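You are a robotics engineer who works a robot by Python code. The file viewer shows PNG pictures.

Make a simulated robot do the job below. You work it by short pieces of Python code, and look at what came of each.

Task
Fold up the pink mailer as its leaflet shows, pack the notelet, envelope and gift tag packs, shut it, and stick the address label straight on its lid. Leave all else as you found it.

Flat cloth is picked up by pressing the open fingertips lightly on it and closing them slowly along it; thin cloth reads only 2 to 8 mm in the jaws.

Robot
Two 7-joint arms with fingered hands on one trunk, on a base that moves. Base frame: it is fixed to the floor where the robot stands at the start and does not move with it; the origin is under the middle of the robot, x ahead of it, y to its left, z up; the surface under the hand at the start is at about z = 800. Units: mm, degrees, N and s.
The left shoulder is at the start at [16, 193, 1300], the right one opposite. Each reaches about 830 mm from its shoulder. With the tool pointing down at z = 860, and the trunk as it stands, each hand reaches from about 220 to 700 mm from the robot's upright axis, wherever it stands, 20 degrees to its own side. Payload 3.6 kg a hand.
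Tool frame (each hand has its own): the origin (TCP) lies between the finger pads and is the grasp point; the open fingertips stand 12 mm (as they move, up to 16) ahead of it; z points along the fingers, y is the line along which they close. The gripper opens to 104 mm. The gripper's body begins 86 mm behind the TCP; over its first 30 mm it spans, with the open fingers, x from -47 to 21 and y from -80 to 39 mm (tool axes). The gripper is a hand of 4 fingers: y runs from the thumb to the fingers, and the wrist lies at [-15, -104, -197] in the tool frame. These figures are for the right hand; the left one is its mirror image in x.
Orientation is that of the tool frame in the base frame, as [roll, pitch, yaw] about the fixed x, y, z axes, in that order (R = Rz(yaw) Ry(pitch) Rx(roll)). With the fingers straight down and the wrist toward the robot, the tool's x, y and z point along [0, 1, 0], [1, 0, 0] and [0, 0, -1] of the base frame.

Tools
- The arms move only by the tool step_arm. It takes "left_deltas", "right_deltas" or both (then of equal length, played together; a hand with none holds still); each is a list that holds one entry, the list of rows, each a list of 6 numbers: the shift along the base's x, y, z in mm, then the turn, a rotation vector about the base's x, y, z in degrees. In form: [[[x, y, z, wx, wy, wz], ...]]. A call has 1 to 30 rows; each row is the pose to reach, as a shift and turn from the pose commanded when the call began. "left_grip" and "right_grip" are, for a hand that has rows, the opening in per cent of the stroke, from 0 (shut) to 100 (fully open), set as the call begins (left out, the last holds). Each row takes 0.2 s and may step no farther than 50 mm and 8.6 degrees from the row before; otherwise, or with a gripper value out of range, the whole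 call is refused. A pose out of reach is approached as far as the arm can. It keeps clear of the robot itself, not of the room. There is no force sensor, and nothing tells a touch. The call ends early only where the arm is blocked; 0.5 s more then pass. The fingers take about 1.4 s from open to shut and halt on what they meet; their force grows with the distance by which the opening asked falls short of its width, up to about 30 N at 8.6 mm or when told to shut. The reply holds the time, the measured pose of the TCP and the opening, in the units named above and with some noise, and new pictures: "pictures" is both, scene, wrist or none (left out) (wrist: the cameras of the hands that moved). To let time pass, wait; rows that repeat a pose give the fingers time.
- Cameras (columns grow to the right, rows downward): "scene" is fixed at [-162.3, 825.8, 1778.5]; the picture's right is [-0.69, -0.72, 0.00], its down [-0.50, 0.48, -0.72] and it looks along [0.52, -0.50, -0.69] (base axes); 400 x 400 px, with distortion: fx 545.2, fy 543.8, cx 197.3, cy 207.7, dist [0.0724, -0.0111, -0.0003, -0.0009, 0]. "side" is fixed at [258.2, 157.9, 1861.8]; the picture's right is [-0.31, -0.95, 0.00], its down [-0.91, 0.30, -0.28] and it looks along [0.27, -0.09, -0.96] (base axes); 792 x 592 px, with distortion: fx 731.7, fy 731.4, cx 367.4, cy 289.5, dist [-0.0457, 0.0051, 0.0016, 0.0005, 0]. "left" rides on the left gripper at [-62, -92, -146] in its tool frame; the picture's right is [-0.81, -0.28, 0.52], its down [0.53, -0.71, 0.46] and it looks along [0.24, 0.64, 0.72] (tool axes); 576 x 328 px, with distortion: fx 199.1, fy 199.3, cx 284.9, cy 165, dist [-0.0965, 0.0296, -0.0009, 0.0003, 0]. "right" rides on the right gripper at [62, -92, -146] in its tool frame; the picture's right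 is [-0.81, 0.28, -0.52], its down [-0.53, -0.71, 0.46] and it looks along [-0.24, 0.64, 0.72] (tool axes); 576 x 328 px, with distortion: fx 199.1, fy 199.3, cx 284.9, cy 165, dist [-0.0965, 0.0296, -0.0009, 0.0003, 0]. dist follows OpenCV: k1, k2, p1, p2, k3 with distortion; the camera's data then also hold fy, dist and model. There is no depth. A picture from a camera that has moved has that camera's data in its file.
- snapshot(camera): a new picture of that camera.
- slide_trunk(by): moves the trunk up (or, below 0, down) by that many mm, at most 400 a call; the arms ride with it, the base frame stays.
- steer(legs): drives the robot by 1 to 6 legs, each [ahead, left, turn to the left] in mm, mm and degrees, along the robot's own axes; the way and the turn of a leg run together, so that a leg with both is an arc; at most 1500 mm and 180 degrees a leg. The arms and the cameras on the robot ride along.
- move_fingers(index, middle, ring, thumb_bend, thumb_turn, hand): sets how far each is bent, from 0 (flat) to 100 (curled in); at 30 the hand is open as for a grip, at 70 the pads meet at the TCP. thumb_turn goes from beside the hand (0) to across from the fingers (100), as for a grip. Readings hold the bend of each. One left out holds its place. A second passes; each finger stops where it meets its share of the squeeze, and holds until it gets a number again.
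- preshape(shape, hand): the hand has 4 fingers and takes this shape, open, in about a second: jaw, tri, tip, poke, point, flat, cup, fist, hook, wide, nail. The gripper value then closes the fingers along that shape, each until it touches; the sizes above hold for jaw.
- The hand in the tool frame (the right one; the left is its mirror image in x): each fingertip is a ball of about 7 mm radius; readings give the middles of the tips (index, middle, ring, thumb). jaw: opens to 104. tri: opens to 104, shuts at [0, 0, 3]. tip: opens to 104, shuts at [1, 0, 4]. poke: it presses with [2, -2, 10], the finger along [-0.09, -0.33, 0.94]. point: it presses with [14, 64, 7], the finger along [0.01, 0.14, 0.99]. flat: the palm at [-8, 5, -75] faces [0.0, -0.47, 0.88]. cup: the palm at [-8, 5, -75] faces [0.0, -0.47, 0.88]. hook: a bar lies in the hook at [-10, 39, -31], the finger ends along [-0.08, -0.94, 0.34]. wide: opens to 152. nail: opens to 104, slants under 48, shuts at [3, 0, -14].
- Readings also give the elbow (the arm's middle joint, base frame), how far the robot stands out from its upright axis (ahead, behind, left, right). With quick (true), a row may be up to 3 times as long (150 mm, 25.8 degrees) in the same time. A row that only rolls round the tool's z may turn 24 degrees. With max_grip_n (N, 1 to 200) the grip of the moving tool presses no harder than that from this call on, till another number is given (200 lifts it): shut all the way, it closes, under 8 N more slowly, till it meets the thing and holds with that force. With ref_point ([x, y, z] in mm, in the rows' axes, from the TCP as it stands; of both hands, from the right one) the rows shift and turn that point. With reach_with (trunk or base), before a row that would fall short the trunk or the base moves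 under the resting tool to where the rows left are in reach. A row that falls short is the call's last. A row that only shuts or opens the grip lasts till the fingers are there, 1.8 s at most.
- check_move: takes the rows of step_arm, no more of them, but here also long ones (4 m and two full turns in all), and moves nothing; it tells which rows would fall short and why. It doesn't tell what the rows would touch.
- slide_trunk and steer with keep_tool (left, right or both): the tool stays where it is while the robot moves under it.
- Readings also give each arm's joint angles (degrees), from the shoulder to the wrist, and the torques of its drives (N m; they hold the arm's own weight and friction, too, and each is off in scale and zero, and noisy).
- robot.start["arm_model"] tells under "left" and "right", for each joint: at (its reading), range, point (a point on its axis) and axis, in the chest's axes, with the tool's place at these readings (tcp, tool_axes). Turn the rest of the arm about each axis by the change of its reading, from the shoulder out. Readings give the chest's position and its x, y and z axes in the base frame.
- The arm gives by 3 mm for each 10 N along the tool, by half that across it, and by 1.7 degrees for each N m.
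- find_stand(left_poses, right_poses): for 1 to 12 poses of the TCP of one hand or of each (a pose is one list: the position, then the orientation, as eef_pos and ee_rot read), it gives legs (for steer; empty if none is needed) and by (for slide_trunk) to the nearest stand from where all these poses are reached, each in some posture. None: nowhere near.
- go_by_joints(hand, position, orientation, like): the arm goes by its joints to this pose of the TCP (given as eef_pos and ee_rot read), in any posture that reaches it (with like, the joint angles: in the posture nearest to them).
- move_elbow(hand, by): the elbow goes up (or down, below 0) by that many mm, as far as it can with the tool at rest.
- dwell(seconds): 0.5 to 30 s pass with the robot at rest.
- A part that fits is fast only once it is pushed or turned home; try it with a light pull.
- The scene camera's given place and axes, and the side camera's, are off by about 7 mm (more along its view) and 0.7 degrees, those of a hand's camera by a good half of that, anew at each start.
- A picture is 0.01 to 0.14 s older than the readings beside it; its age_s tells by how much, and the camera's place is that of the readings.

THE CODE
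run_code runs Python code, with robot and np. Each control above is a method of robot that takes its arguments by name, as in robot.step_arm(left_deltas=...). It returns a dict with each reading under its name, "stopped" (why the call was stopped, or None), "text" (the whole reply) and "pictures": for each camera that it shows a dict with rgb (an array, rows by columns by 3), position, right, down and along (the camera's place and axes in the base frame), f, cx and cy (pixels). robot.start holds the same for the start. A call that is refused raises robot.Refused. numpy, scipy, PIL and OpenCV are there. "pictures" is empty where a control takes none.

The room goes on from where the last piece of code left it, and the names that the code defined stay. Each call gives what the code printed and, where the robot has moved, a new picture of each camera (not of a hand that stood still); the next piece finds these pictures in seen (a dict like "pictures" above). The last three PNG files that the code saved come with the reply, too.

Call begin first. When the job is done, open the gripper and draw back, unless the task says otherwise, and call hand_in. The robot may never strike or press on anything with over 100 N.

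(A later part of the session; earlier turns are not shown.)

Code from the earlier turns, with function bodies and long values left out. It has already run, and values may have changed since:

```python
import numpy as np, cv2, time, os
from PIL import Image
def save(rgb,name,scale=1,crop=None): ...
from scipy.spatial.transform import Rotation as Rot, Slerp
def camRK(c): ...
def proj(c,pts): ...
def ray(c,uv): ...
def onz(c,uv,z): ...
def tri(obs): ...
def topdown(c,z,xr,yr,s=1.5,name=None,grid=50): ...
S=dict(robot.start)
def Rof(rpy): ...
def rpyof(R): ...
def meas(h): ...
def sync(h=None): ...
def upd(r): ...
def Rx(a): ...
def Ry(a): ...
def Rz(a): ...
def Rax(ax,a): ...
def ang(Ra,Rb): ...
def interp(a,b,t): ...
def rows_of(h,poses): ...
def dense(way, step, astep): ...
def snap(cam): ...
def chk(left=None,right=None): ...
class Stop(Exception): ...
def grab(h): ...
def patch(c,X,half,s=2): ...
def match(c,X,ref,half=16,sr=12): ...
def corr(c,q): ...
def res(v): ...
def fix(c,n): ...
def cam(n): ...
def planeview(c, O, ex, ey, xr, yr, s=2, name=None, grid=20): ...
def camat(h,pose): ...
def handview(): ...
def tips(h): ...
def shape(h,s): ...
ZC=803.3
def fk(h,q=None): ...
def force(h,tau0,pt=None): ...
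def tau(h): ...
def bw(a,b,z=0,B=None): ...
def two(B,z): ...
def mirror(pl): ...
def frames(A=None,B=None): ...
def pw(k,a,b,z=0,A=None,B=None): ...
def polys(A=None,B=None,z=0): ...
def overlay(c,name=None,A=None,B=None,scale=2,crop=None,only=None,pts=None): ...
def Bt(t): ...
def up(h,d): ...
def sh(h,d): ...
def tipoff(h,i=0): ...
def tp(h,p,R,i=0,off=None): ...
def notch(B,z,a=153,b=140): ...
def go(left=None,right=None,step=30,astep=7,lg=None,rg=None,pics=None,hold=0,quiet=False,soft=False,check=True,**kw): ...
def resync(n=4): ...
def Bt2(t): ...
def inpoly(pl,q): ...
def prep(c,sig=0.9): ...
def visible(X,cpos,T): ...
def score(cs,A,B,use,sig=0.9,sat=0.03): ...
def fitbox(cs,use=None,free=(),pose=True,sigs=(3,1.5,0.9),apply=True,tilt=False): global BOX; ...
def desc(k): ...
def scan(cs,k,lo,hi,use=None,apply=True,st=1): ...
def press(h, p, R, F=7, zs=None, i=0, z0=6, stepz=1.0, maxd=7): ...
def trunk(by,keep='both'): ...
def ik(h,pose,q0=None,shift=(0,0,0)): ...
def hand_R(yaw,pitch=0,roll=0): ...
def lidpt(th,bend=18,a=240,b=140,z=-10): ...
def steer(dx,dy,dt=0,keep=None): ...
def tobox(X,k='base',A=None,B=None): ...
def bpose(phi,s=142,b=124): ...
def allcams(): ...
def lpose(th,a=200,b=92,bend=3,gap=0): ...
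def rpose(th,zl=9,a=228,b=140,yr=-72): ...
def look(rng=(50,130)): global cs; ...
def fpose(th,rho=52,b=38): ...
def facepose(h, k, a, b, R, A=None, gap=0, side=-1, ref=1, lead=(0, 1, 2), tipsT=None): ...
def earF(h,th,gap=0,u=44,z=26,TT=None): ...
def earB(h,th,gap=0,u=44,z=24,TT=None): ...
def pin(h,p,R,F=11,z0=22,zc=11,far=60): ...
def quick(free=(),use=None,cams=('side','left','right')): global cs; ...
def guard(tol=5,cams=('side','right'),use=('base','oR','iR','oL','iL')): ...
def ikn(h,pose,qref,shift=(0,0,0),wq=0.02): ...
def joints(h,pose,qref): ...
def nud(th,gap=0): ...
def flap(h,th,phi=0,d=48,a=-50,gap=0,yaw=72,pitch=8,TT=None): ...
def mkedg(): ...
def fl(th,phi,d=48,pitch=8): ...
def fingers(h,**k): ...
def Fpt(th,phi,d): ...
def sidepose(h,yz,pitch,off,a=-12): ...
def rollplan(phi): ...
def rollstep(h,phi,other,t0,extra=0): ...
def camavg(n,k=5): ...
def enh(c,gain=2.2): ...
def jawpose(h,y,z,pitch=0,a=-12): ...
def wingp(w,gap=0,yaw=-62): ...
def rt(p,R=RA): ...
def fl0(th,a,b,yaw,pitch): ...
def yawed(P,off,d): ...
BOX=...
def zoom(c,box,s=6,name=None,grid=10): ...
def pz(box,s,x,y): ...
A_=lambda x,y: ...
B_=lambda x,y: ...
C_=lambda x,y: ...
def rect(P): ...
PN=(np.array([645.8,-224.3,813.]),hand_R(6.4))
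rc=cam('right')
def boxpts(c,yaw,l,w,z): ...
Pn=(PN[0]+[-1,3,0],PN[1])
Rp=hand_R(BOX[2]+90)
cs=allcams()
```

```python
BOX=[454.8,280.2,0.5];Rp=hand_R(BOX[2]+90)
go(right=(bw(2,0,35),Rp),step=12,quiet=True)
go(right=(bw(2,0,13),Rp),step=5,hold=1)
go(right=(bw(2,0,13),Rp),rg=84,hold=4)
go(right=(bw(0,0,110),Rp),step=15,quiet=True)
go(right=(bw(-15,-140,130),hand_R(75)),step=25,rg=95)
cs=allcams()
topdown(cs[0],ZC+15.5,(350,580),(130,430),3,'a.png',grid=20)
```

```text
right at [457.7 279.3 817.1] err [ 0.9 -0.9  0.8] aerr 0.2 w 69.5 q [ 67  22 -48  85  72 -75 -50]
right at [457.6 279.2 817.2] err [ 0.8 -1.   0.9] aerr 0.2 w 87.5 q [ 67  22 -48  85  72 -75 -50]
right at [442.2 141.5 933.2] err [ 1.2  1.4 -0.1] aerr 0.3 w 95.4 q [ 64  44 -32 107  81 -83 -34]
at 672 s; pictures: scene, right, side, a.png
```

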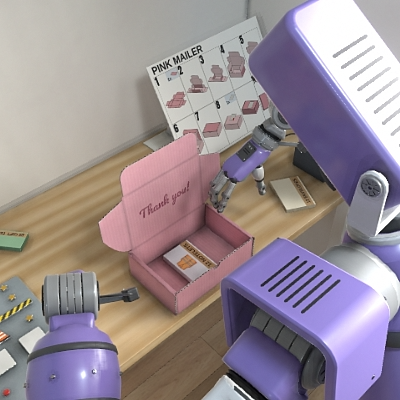

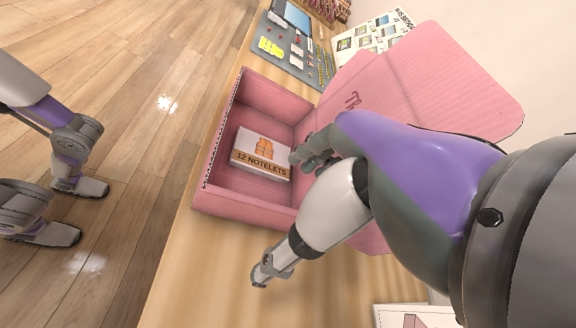

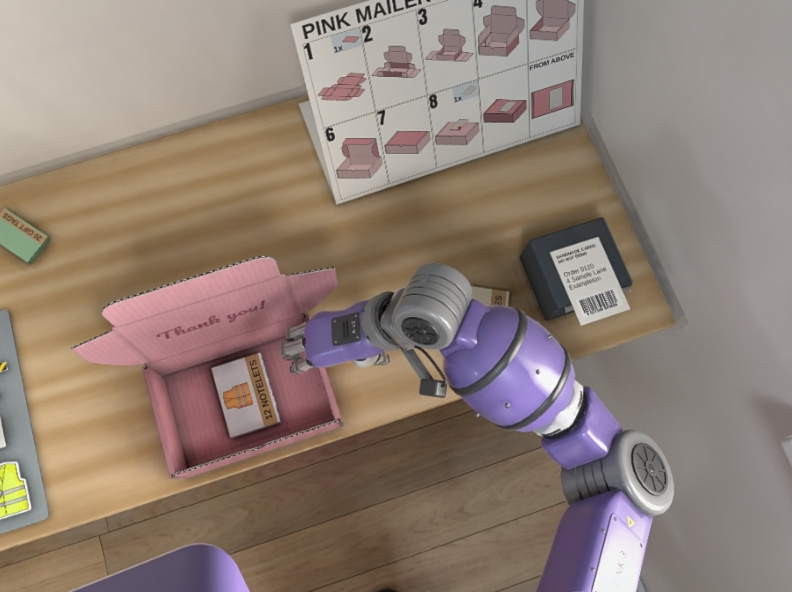

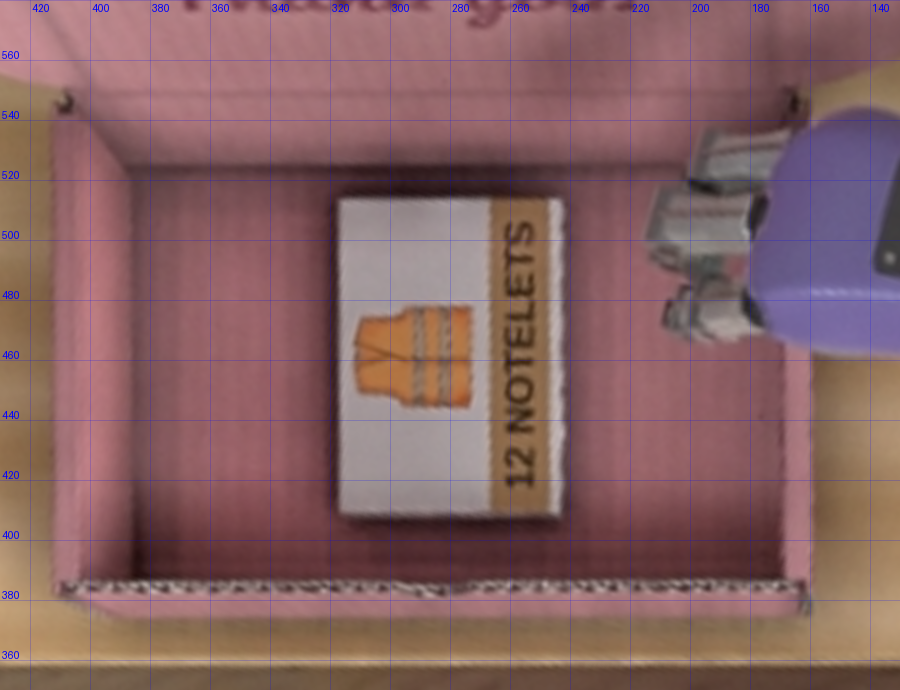

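```python
Re=hand_R(63.4);pe=np.array([454.6,-76,811.6])+Re@np.array([3,0,0])
go(right=(pe+[0,0,100],Re),rg=92,step=25,astep=5);print(S['right_elbow'])
go(right=(pe+[0,0,30],Re),step=15,hold=1)
rc=cam('right');overlay(rc,'a.png',scale=2,only=[],pts=boxpts([454.6,-76],63.4,80.6,114.3,812.3)+list(tips('right')*[1,1,0]+[0,0,800.3]))
```

```text
right at [451.6 -75.4 910. ] err [-0.3 -0.7 -1.6] aerr 0.2 w 93.0 q [ 53  62 -18  86  96 -80 -59]
[133.6, -170.1, 1072.1]
right at [451.8 -74.7 843.2] err [-0.1 -0.   1.6] aerr 0.2 w 93.0 q [ 49  57 -20  80  93 -75 -66]
at 676 s; pictures: scene, right, side, a.png
```

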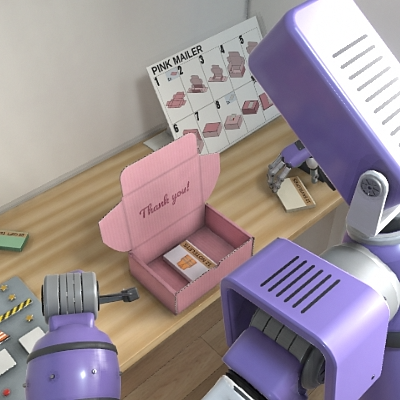

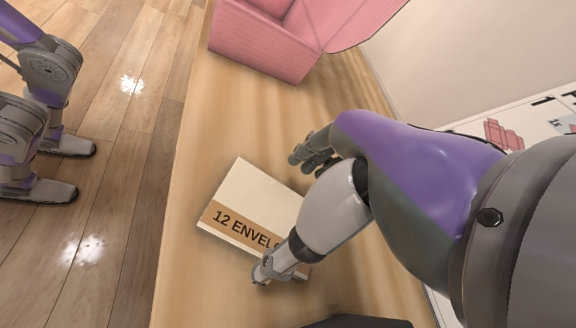

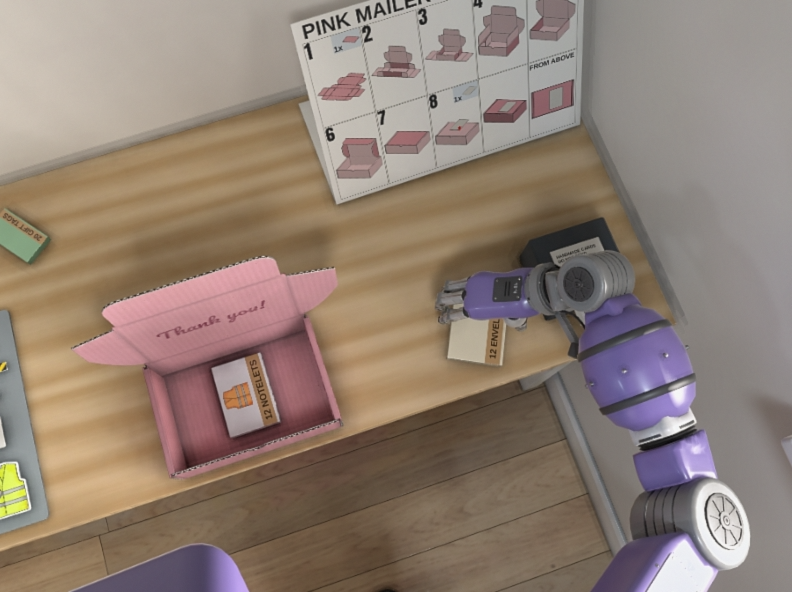

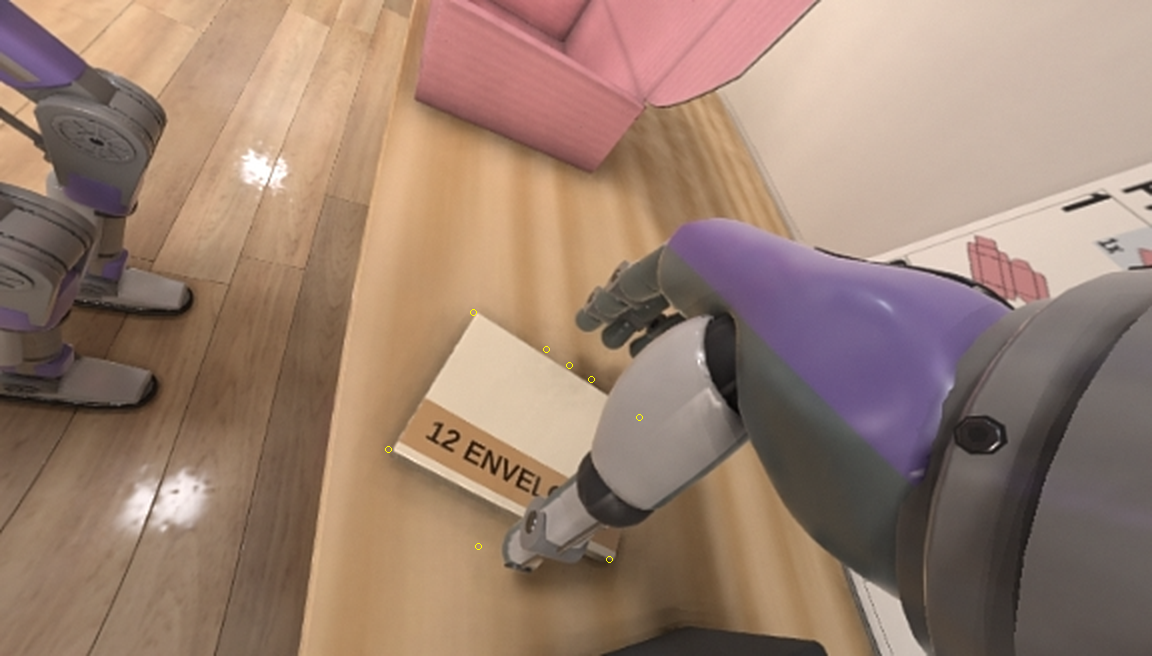

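```python
go(right=(pe,Re),step=6,hold=1);print(tips('right').round())
go(right=(pe,Re),rg=0,hold=6,max_grip_n=12);print(tips('right').round(),S['right_width'])
go(right=(pe+[0,0,30],Re),step=6,hold=1);print(S['right_width'])
```

```text
right at [450.6 -74.9 813.7] err [-1.3 -0.2  2.1] aerr 0.2 w 93.0 q [ 48  55 -20  76  92 -73 -70]
[[ 470.  -23.  811.]
 [ 485.  -31.  809.]
 [ 501.  -38.  814.]
 [ 426. -126.  811.]]
right at [450.7 -75.1 814.1] err [-1.2 -0.4  2.5] aerr 0.3 w 73.8 q [ 48  55 -20  77  92 -73 -70]
[[ 465.  -32.  810.]
 [ 481.  -40.  810.]
 [ 496.  -47.  814.]
 [ 430. -116.  811.]] 73.8
right at [451.2 -74.8 842.1] err [-0.7 -0.1  0.5] aerr 0.3 w 73.8 q [ 49  57 -19  80  93 -75 -66]
73.8
at 681 s; pictures: scene, right, side
```

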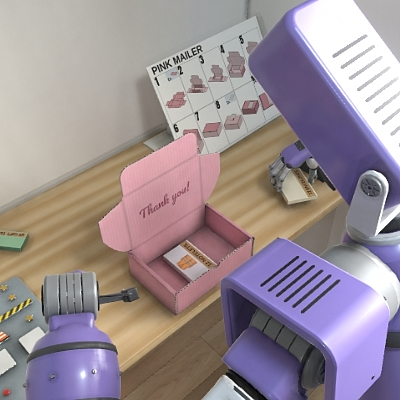

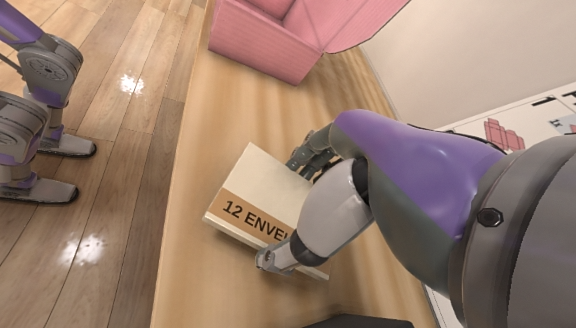

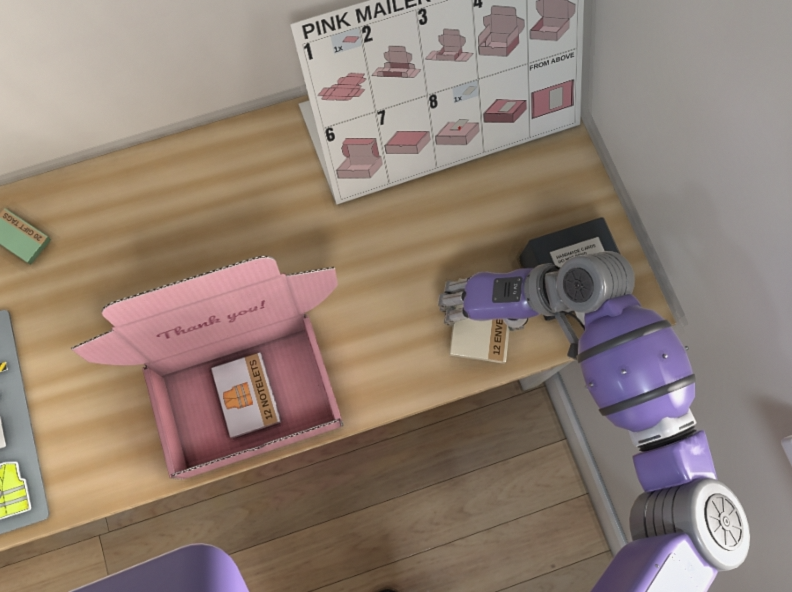

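```python
go(right=(pe+[0,0,0],Re),step=6,hold=1)
go(right=(pe,Re),rg=90,hold=3)
go(right=(pe+[0,0,-2.3],Re),hold=1);print(tips('right').round(1))
go(right=(pe+[0,0,-2.3],Re),rg=0,hold=6,max_grip_n=12);print(tips('right').round(1),S['right_width']);zg=meas('right')[0][2]
go(right=(pe+[0,0,30],Re),step=6,hold=1);print(S['right_width'])
go(right=[(pe+[0,10,110],Re),(bw(-15,-140,115),hand_R(80)),(bw(0,0,105),Rp)],step=20,astep=5,hold=1)
cs=allcams();overlay(cs[3],'a.png',scale=2)
```

```text
right at [450.7 -74.7 812.7] err [-1.2 -0.   1.1] aerr 0.2 w 73.0 q [ 48  55 -20  77  92 -73 -70]
right at [450.7 -74.9 812.6] err [-1.2 -0.2  1. ] aerr 0.3 w 92.9 q [ 48  55 -20  77  92 -73 -70]
right at [452.1 -74.6 811.6] err [0.2 0.1 2.3] aerr 0.4 w 92.9 q [ 48  55 -20  76  92 -73 -70]
[[ 470.9  -22.4  808.7]
 [ 486.1  -30.6  807.7]
 [ 500.8  -38.3  811.4]
 [ 427.3 -123.9  808.3]]
right at [452.5 -74.2 811.6] err [0.6 0.5 2.3] aerr 0.4 w 75.4 q [ 48  54 -20  76  92 -73 -70]
[[ 467.1  -31.8  807.6]
 [ 481.5  -39.7  808.6]
 [ 496.8  -46.6  811.8]
 [ 431.7 -116.7  808.1]] 75.4
right at [452.  -74.8 840.6] err [ 0.1 -0.1 -1. ] aerr 0.3 w 75.4 q [ 49  57 -19  80  92 -75 -66]
75.4
right at [453.1 279.4 907.8] err [-1.7 -0.8 -0.5] aerr 0.2 w 75.4 q [ 73  23 -45  94  75 -84 -40]
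at 694 s; pictures: scene, right, side, a.png
```

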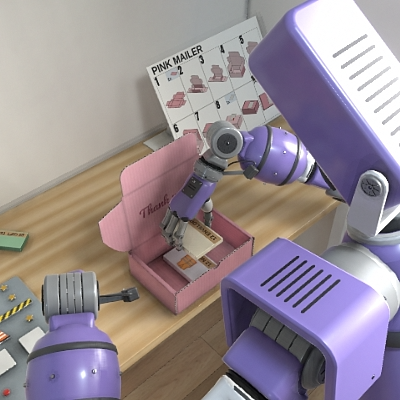

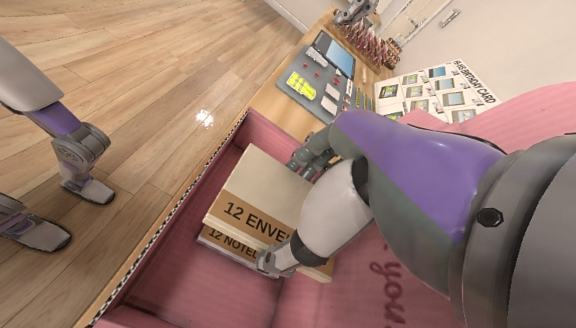

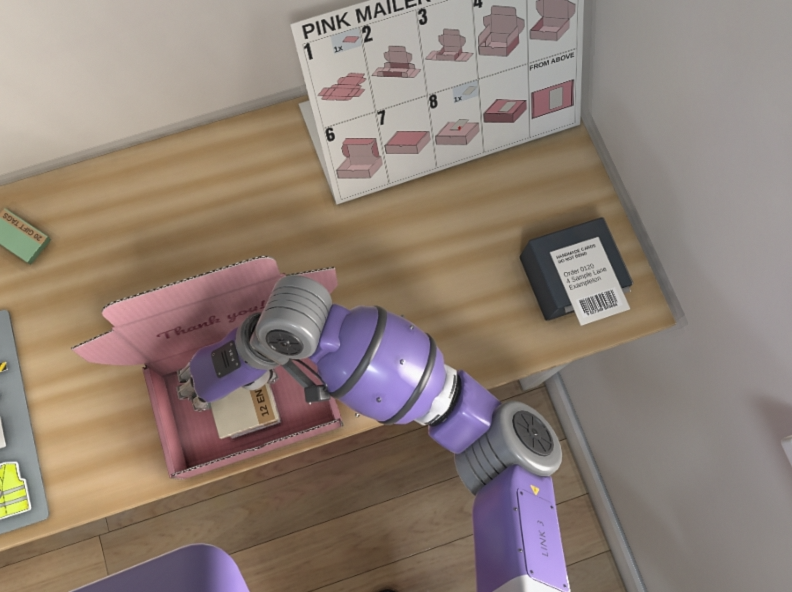

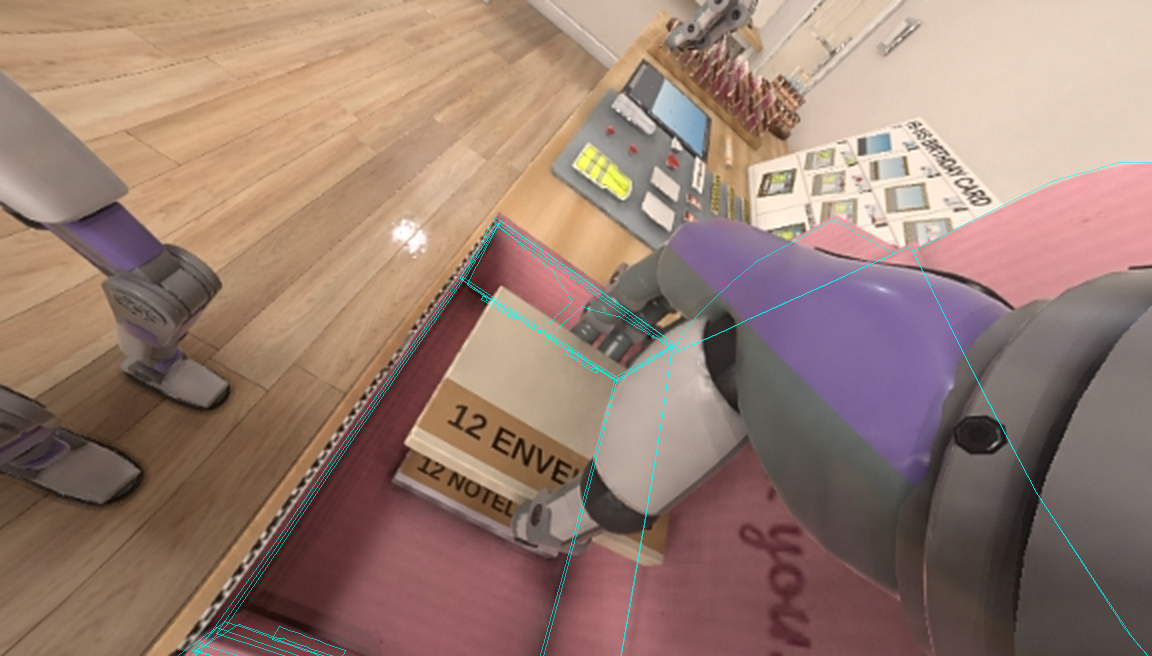

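```python
go(right=(bw(2,0,48),Rp),step=12,quiet=True)
go(right=(bw(2,0,26.8),Rp),step=5,hold=1)
go(right=(bw(2,0,26.8),Rp),rg=90,hold=4)
go(right=(bw(0,0,115),Rp),step=15,quiet=True)
go(right=[(bw(-20,-140,135),hand_R(75)),(np.array([380,30,960.]),hand_R(35))],step=25,rg=60)
sd=camavg('side');sc=camavg('scene')
zoom(sd,(0,195,70,275),10,'a.png');zoom(sc,(0,220,50,262),16,'b.png')
topdown(sd,ZC+27.5,(350,580),(130,430),3,'c.png',grid=20)
```

```text
right at [456.3 281.3 829.2] err [-0.5  1.1 -0.9] aerr 0.2 w 75.4 q [ 67  22 -47  87  71 -77 -49]
right at [456.2 281.3 829.6] err [-0.6  1.1 -0.5] aerr 0.2 w 92.2 q [ 67  22 -47  87  71 -77 -49]
right at [379.5  31.5 960.2] err [-0.5  1.5  0.2] aerr 0.2 w 61.8 q [ 28  76  -4 130  75 -61   6]
at 703 s; pictures: scene, right, side, a.png, b.png, c.png
```

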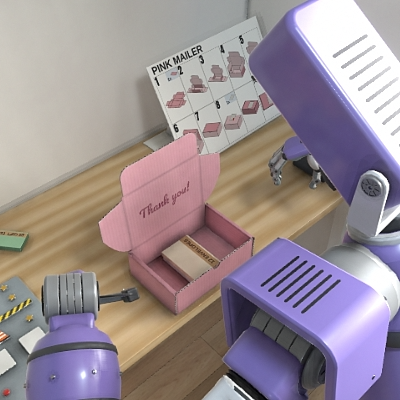

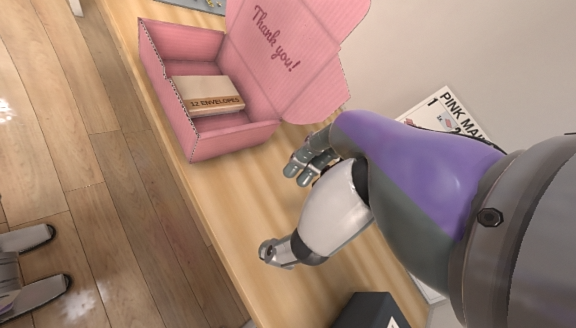

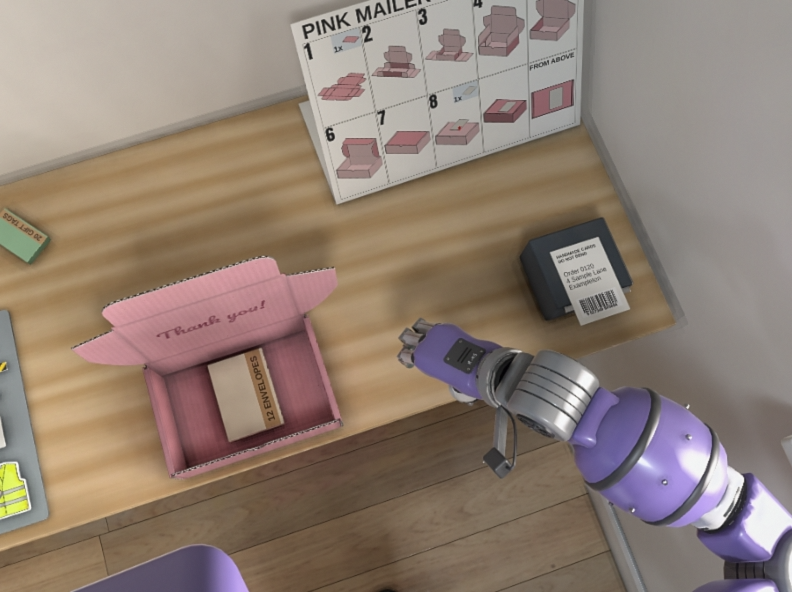

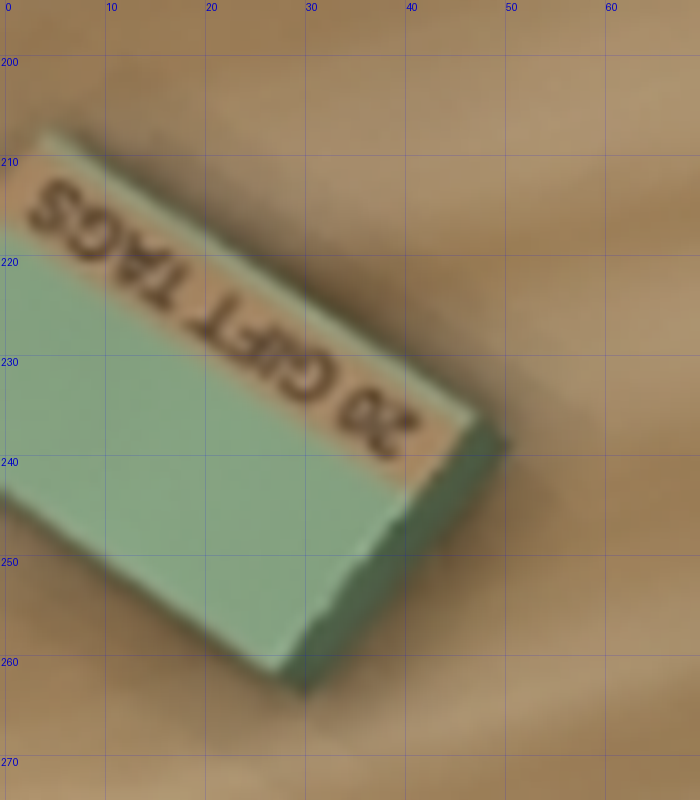

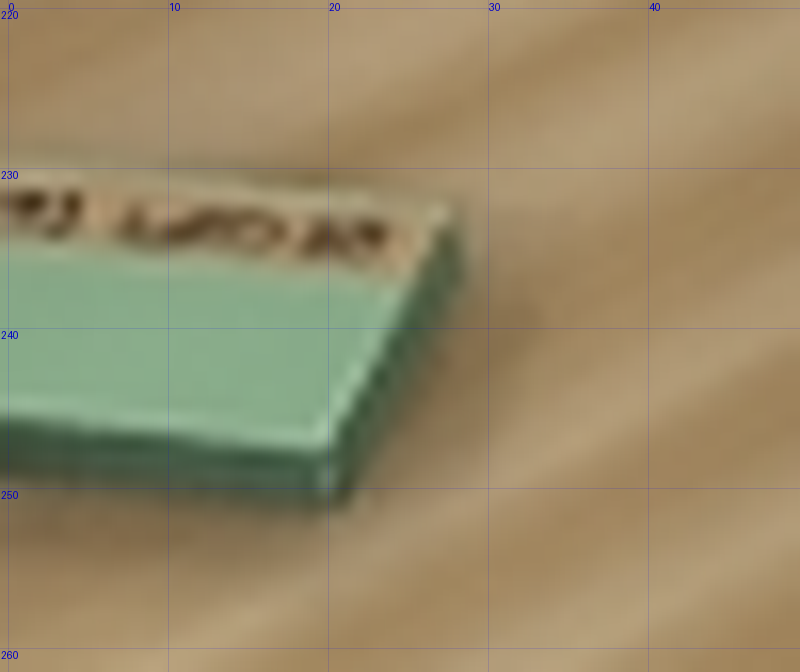

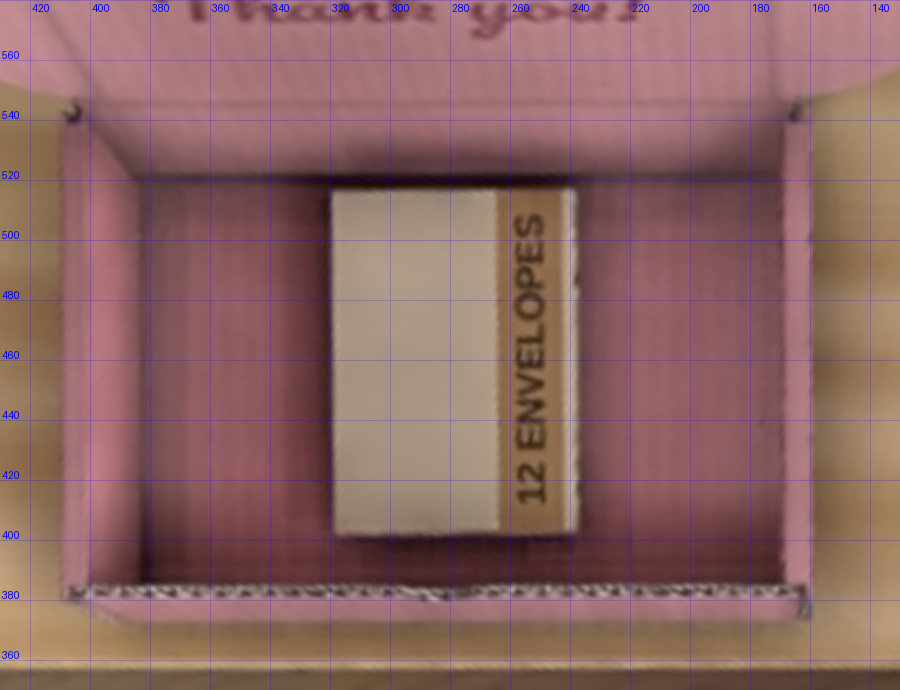

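```python
A_=lambda x,y:pz((0,195),10,x,y);B_=lambda x,y:pz((0,220),16,x,y)
for o in [[(sd,A_(274,675)),(sc,B_(328,449))],[(sd,A_(481,415)),(sc,B_(454,200))],[(sd,A_(306,698)),(sc,B_(338,512))]]:
    X,e=tri(o);print(X.round(1),np.round(e,1))
P=onz(sd,[A_(274,675),A_(481,415),A_(48,124)],814);P=np.vstack([P,P[0]+P[2]-P[1]]);print(P.round(1));cg=rect(P)
bx=S['robot x, y, heading'];print(bx,S['stands out'],S['trunk travel left (down, up)'])
yg=np.degrees(np.arctan2(*(P[1]-P[0])[1::-1]));print(yg)
for tx,ty in [(60,340),(90,340),(120,340)]:
    shf=np.array([tx-bx[0],ty-bx[1],0]);print(tx,ty)
    for pit in (0,12):
        Pq=(np.r_[cg[:2],813],hand_R(yg,pit));q,e,el=ikn('left',Pq,[50,45,-25,80,90,-70,-40],shf);print('  ',pit,q.round(),round(e,1),el.round())
print(robot.find_stand(left_poses=[[*cg[:2],813,*Rot.from_matrix(hand_R(yg)).as_euler('xyz',degrees=True)]])['text'][:400])
```

```text
[761.3 545.3 816.5] [0.1 0.1]
[792.7 506.3 817.3] [0.1 0.1]
[762.8 546.4 802.2] [0.1 0.1]
[[762.4 546.2 814. ]
 [794.3 507.3 814. ]
 [865.  564.1 814. ]
 [833.1 602.9 814. ]]
centre [813.7 555.1 814. ] e1 50.3 @-50.7 e2 90.6 @38.8
[-27.2, 292.4, -0.3] [483.0, 260.0, 561.0, 569.0] [-429.0, 107.0]
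-50.66225200828546
60 340
   0 [ 93.  12. -26.  11.  65. -55. -71.] 58.0 [ 419.  582. 1107.]
   12 [ 90.  14. -24.  11.  79. -53. -82.] 50.7 [ 412.  596. 1094.]
90 340
   0 [ 93.  12. -26.  11.  65. -58. -72.] 34.4 [ 448.  585. 1105.]
   12 [ 90.  15. -25.  11.  81. -56. -83.] 27.5 [ 440.  601. 1091.]
120 340
   0 [ 92.  13. -25.  11.  65. -60. -72.] 10.9 [ 476.  589. 1102.]
   12 [ 89.  16. -25.  11.  82. -58. -84.] 4.6 [ 467.  605. 1088.]
legs: [[300.0, 75.0, 0.0]]
by: 0.0
at 703 s; pictures: scene, side
```

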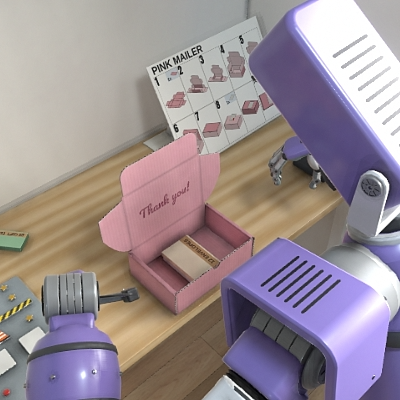

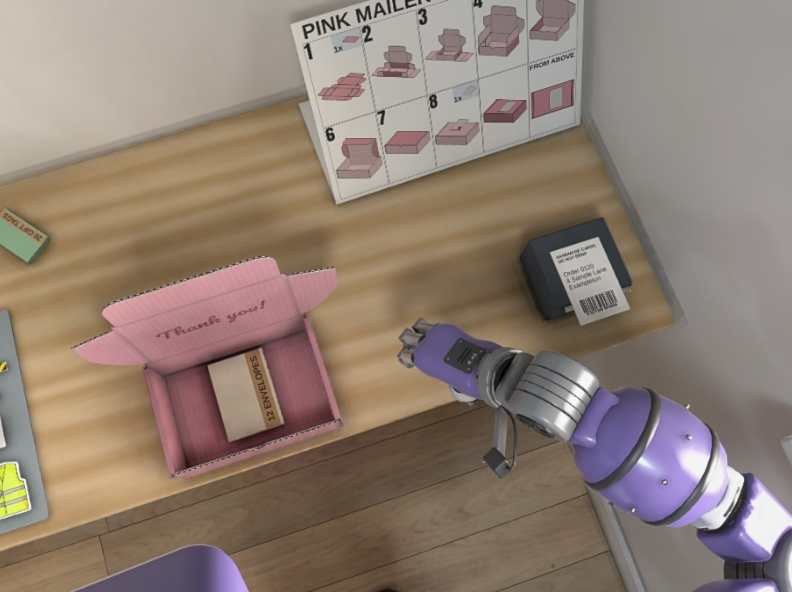

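```python
print(chk(left=[(np.r_[cg[:2],900],hand_R(yg)),(np.r_[cg[:2],813],hand_R(yg))]))
go(right=(np.array([360,40,960.]),hand_R(80,-5)),step=25,astep=6,hold=1)
rc=cam('right');lc=cam('left')
Image.fromarray(rc['rgb']).resize((1152,656),Image.LANCZOS).save('a.png')
print(rc['position'],robot.start.keys())
print(robot.start['text'][:1500])
```

```text
left hand would fall short: row 1, 2 (row 1: the arm is stretched; short by 137.0 mm and 10.0 degrees; no clear posture reaches the last pose from here; it does with the base 200.0 mm ahead and 0.0 to the left and the trunk moved by -150.0; with reach_with the robot looks for a place from which the rows are in reach)
left fingertips at the last pose, as now bent (base frame): [[828.0, 528.0, 809.0], [842.0, 538.0, 809.0], [855.0, 549.0, 812.0], [793.0, 580.0, 810.0]]
right at [360.   39.1 961.3] err [ 0.  -0.9  1.3] aerr 0.5 w 61.8 q [ 50  66 -18 118  97 -84 -44]
[ 288.64473875  -23.18837612 1108.24661119] dict_keys(['stopped', 'text', 'time_s', 'left_eef_pos', 'left_ee_rot', 'left_width', 'left_shape', 'left_bend', 'left_fingertips', 'left_joint angles', 'left_joint torques', 'left_elbow', 'right_eef_pos', 'right_ee_rot', 'right_width', 'right_shape', 'right_bend', 'right_fingertips', 'right_joint angles', 'right_joint torques', 'right_elbow', 'trunk travel left (down, up)', 'robot x, y, heading', 'stands out', 'chest position', 'chest axes', 'pictures', 'arm_model'])
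time_s: 0.0
left_eef_pos: [423.0, 185.0, 1009.5]
left_ee_rot: [-180.0, -0.1, 90.0]
left_width: 103.7
left_shape: jaw
left_bend: [30.0, 30.0, 30.0, 30.0, 97.0]
left_fingertips: [[-6.1, 58.2, 3.5], [11.4, 59.2, 4.0], [28.3, 59.9, 0.2], [0.0, -59.2, 2.4]]
left_joint angles: [31.5, 38.9, -25.2, 128.0, 25.5, -93.5, 40.5]
left_joint torques: [9.61, 4.89, 3.42, 3.23, -0.55, 0.77, -0.09]
left_elbow: [132.0, 376.6, 1077.5]
right_eef_pos: [533.5, -229.8, 1067.1]
right_ee_rot: [-180.0, 0.0, 89.9]
right_width: 103.5
right_shape: jaw
right_bend: [30.0, 30.0, 30.0, 30.0, 97.0]
right_fingertips: [[6.4, 57.8, 3.0], [-10.6, 58.9, 3.7], [-27.1, 58.4, -0.3], [0.1, -58.8, 1.2]]
right_joint angles: [47.0, 21.8, -9.7, 103.2, 21.6, -98.2, 13.9]
right_joint torques: [13.99, 2.76, 2.44, 4.5, -0.32, 0.73, 0.14]
right_elbow: [213.3, -306.2, 1078.8]
trunk travel left (down, up): [-522.0, 14.0]
robot x, y, heading: [-0.4, 2.1, 0.2]
stands out: [610.0, 260.0, 454.0, 370.0]
chest position: [-3.5, 0.4, 1304.8]
chest axes: [[0.9834, 0.0, -0.1815], [0.0, 1.0, 0.0], [0.1815, 0.0, 0.9834]]
at 705 s; pictures: scene, right, side, a.png
```

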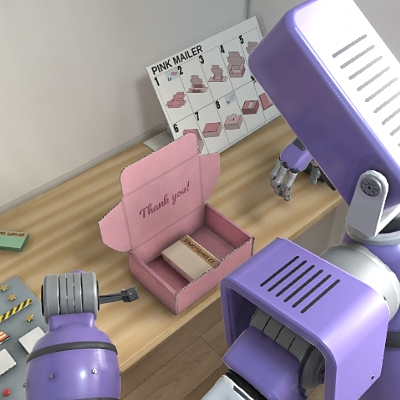

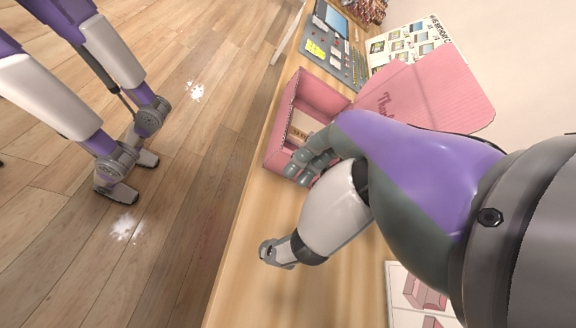

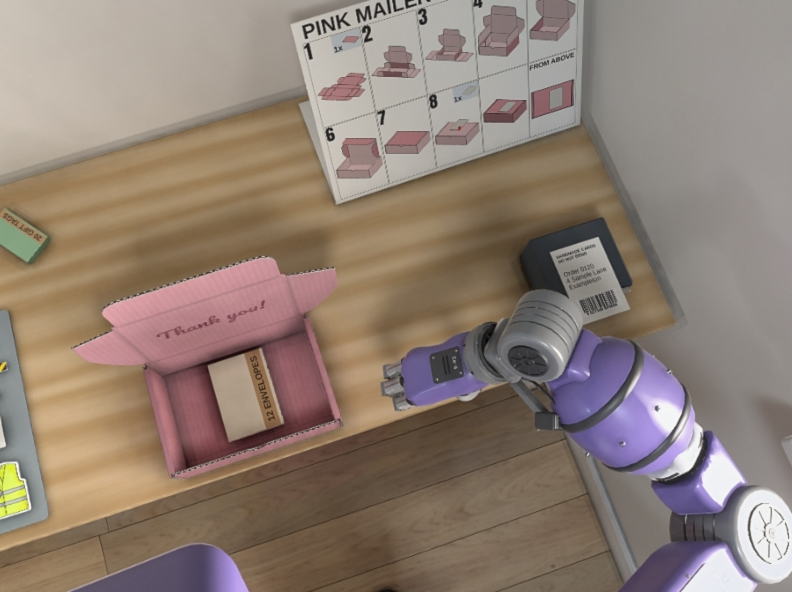

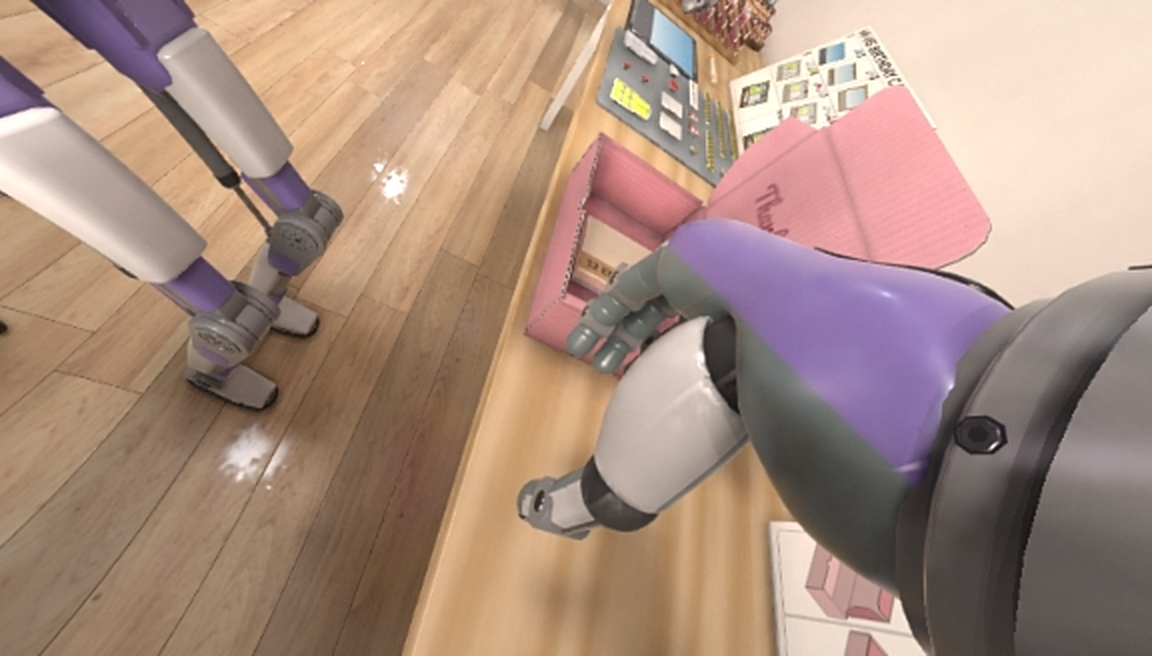

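```python
def ony(c,uv,y):
    p,v=ray(c,uv);return p+v*((y-p[1])/v[:,1])[:,None]
print(onz(rc,[(139,196),(160,160),(94,188)],0).round())
print(ony(rc,[(138,160),(103,121),(25,54),(0,28)],192).round())
print(ony(rc,[(171,105),(147,75),(104,14),(92,0)],392).round())
```

```text
[[  64.  213.    0.]
 [  63.  423.    0.]
 [-114.  181.    0.]]
[[120. 192. 515.]
 [ 61. 192. 655.]
 [-11. 192. 766.]
 [-15. 192. 799.]]
[[114. 392. 535.]
 [ 42. 392. 613.]
 [-41. 392. 731.]
 [-58. 392. 748.]]
at 705 s; pictures: none, as the robot has not moved
```

```python
go(right=(np.array([350,-50,1000.]),hand_R(20)),left=(np.array([400,520,1000.]),hand_R(-30)),lg=75,step=25,astep=6)
print(S['right_elbow'],S['left_elbow'],S['stands out'])
steer(170,55,0)
lc=camavg('left',2);Image.fromarray(lc['rgb']).resize((1152,656),Image.LANCZOS).save('a.png')
topdown(lc,800.3,(450,950),(400,950),1.8,'b.png')
topdown(rc,800.3,(450,950),(400,950),1.8,'c.png')
```

```text
left at [ 400.5  519.4 1002.6] err [ 0.5 -0.6  2.6] aerr 0.2 w 78.2 q [ 50  64 -13 132  70 -80  17]
right at [ 349.2  -49.4 1000.1] err [-0.8  0.6  0.1] aerr 0.1 w 61.8 q [  4  64  38 132  76 -79   6]
[9.3, -189.7, 1074.2] [122.3, 761.0, 1080.9] [503.0, 260.0, 550.0, 554.0]
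base [144.1, 343.1, -0.1] None
at 710 s; pictures: scene, right, left, side, a.png, b.png, c.png
```

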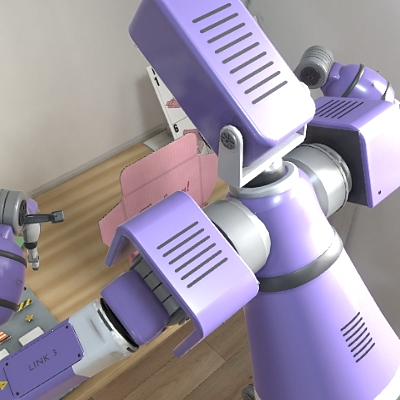

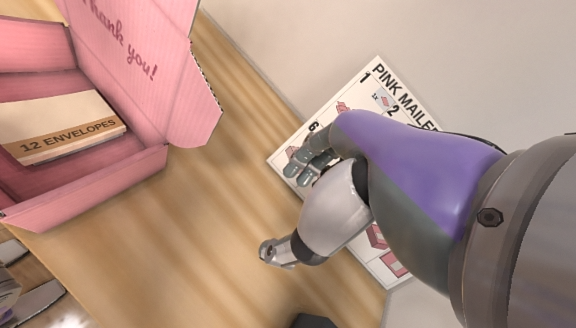

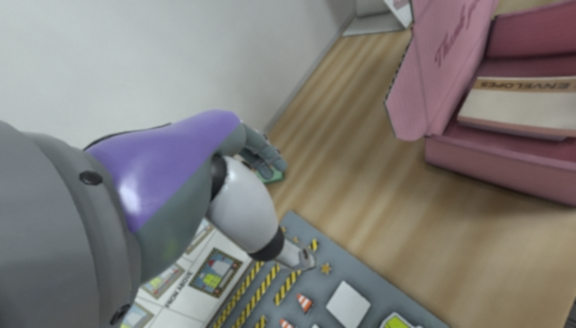

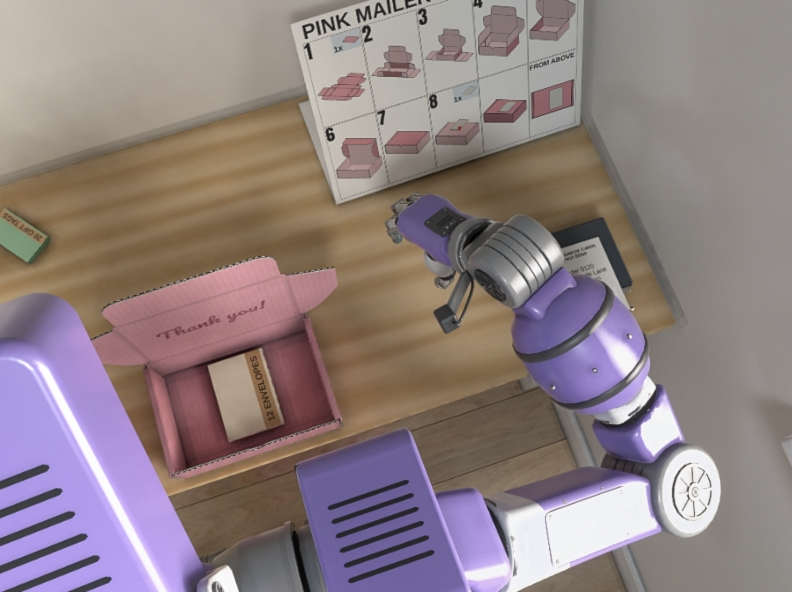

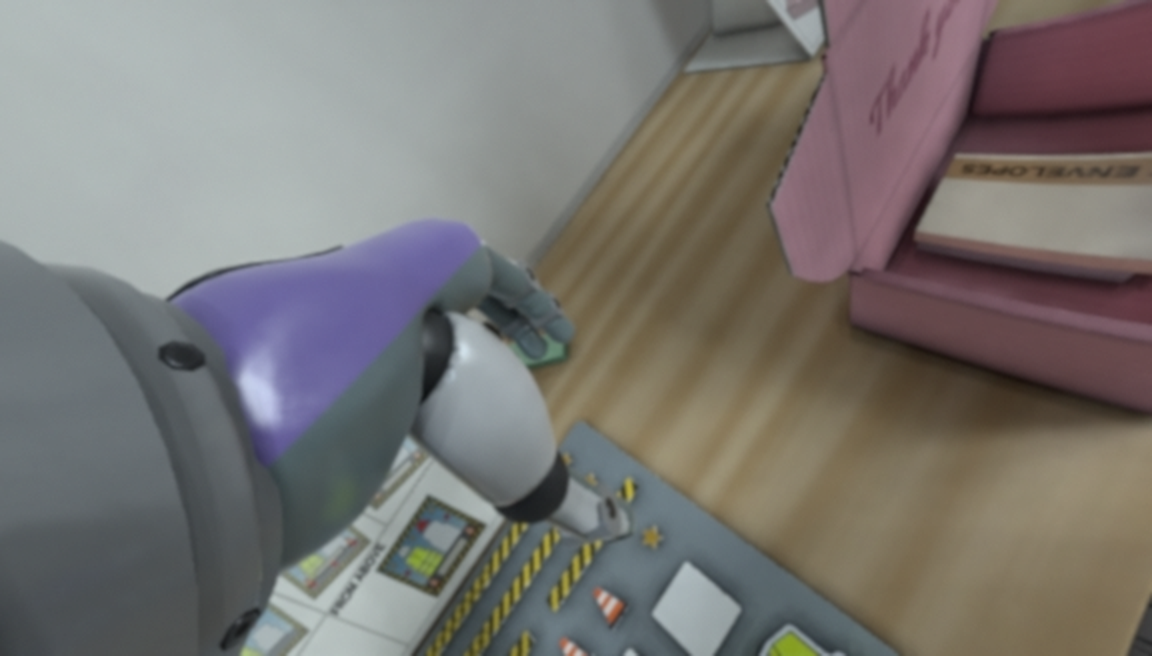

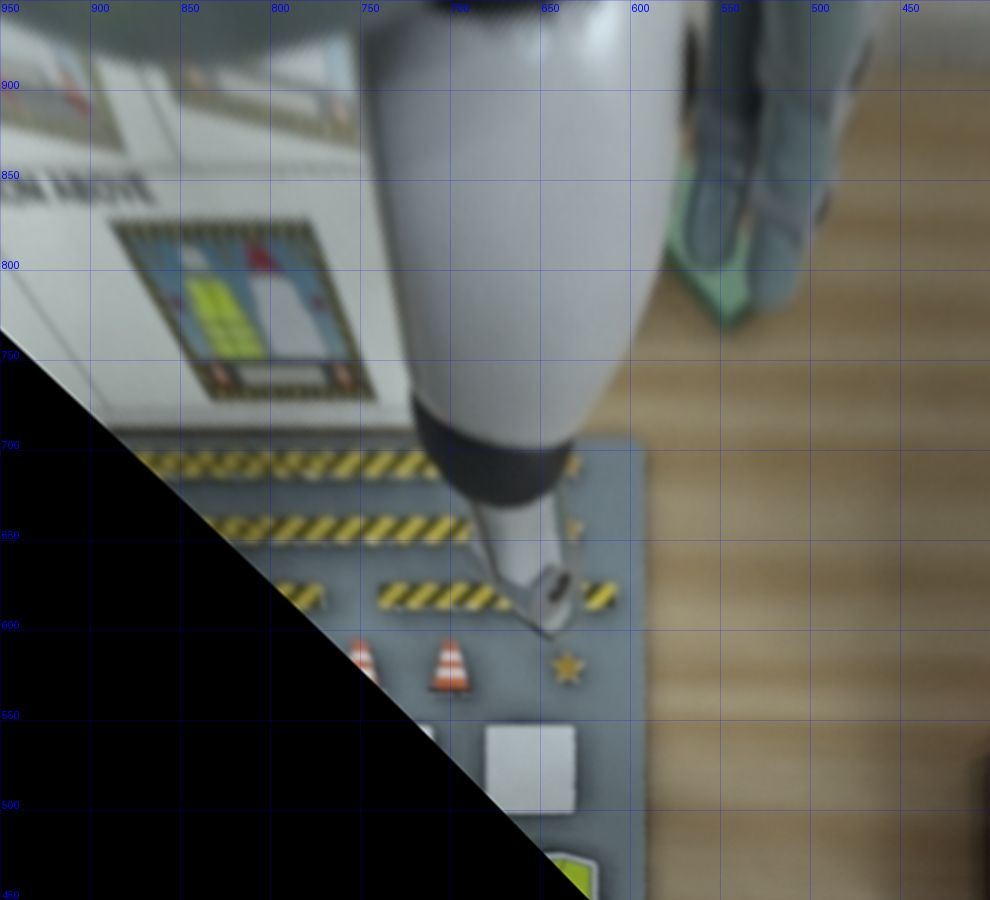

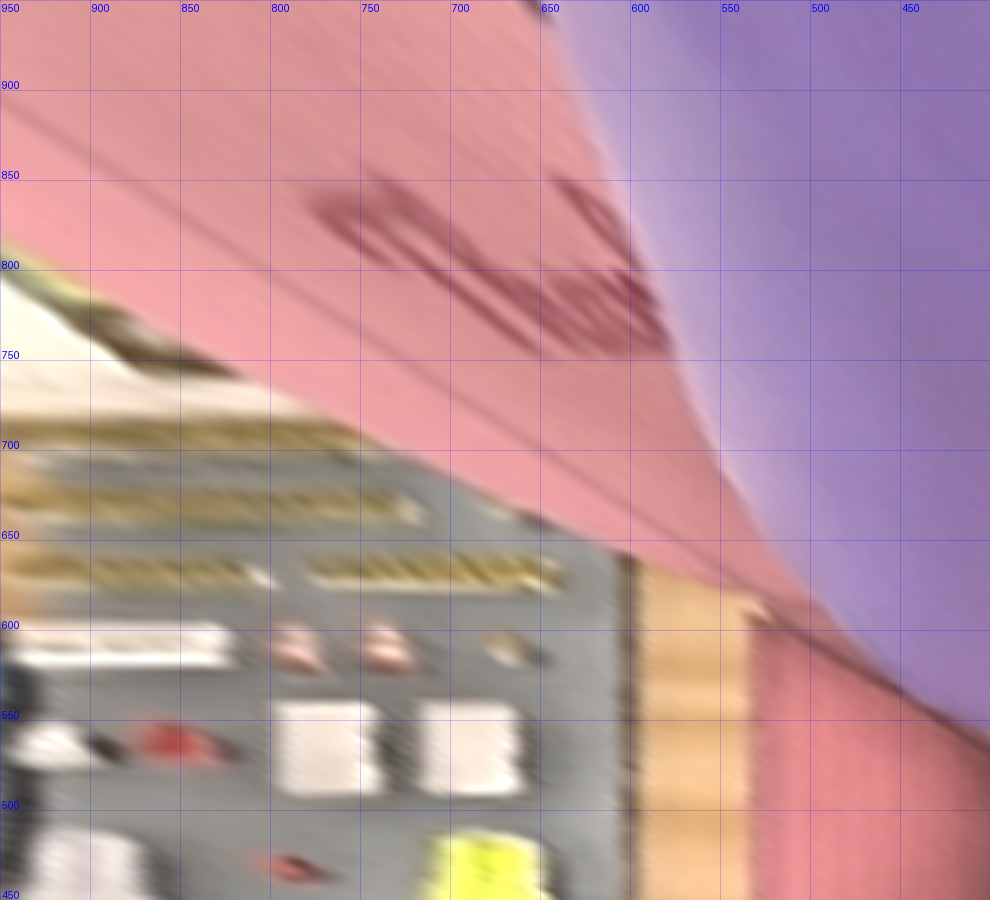

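```python
go(left=(np.array([700,500,980.]),hand_R(-50)),step=25,astep=6,hold=1)
lc=camavg('left',2);Image.fromarray(lc['rgb']).resize((1152,656),Image.LANCZOS).save('a.png')
topdown(lc,800.3,(450,950),(400,950),1.8,'b.png')
print(S['left_elbow'])
```

```text
left at [700.1 499.2 980.9] err [ 0.1 -0.8  0.9] aerr 0.3 w 78.2 q [ 76  38 -33  97  68 -83 -13]
[420.2, 719.1, 1050.5]
at 712 s; pictures: scene, left, side, a.png, b.png
```

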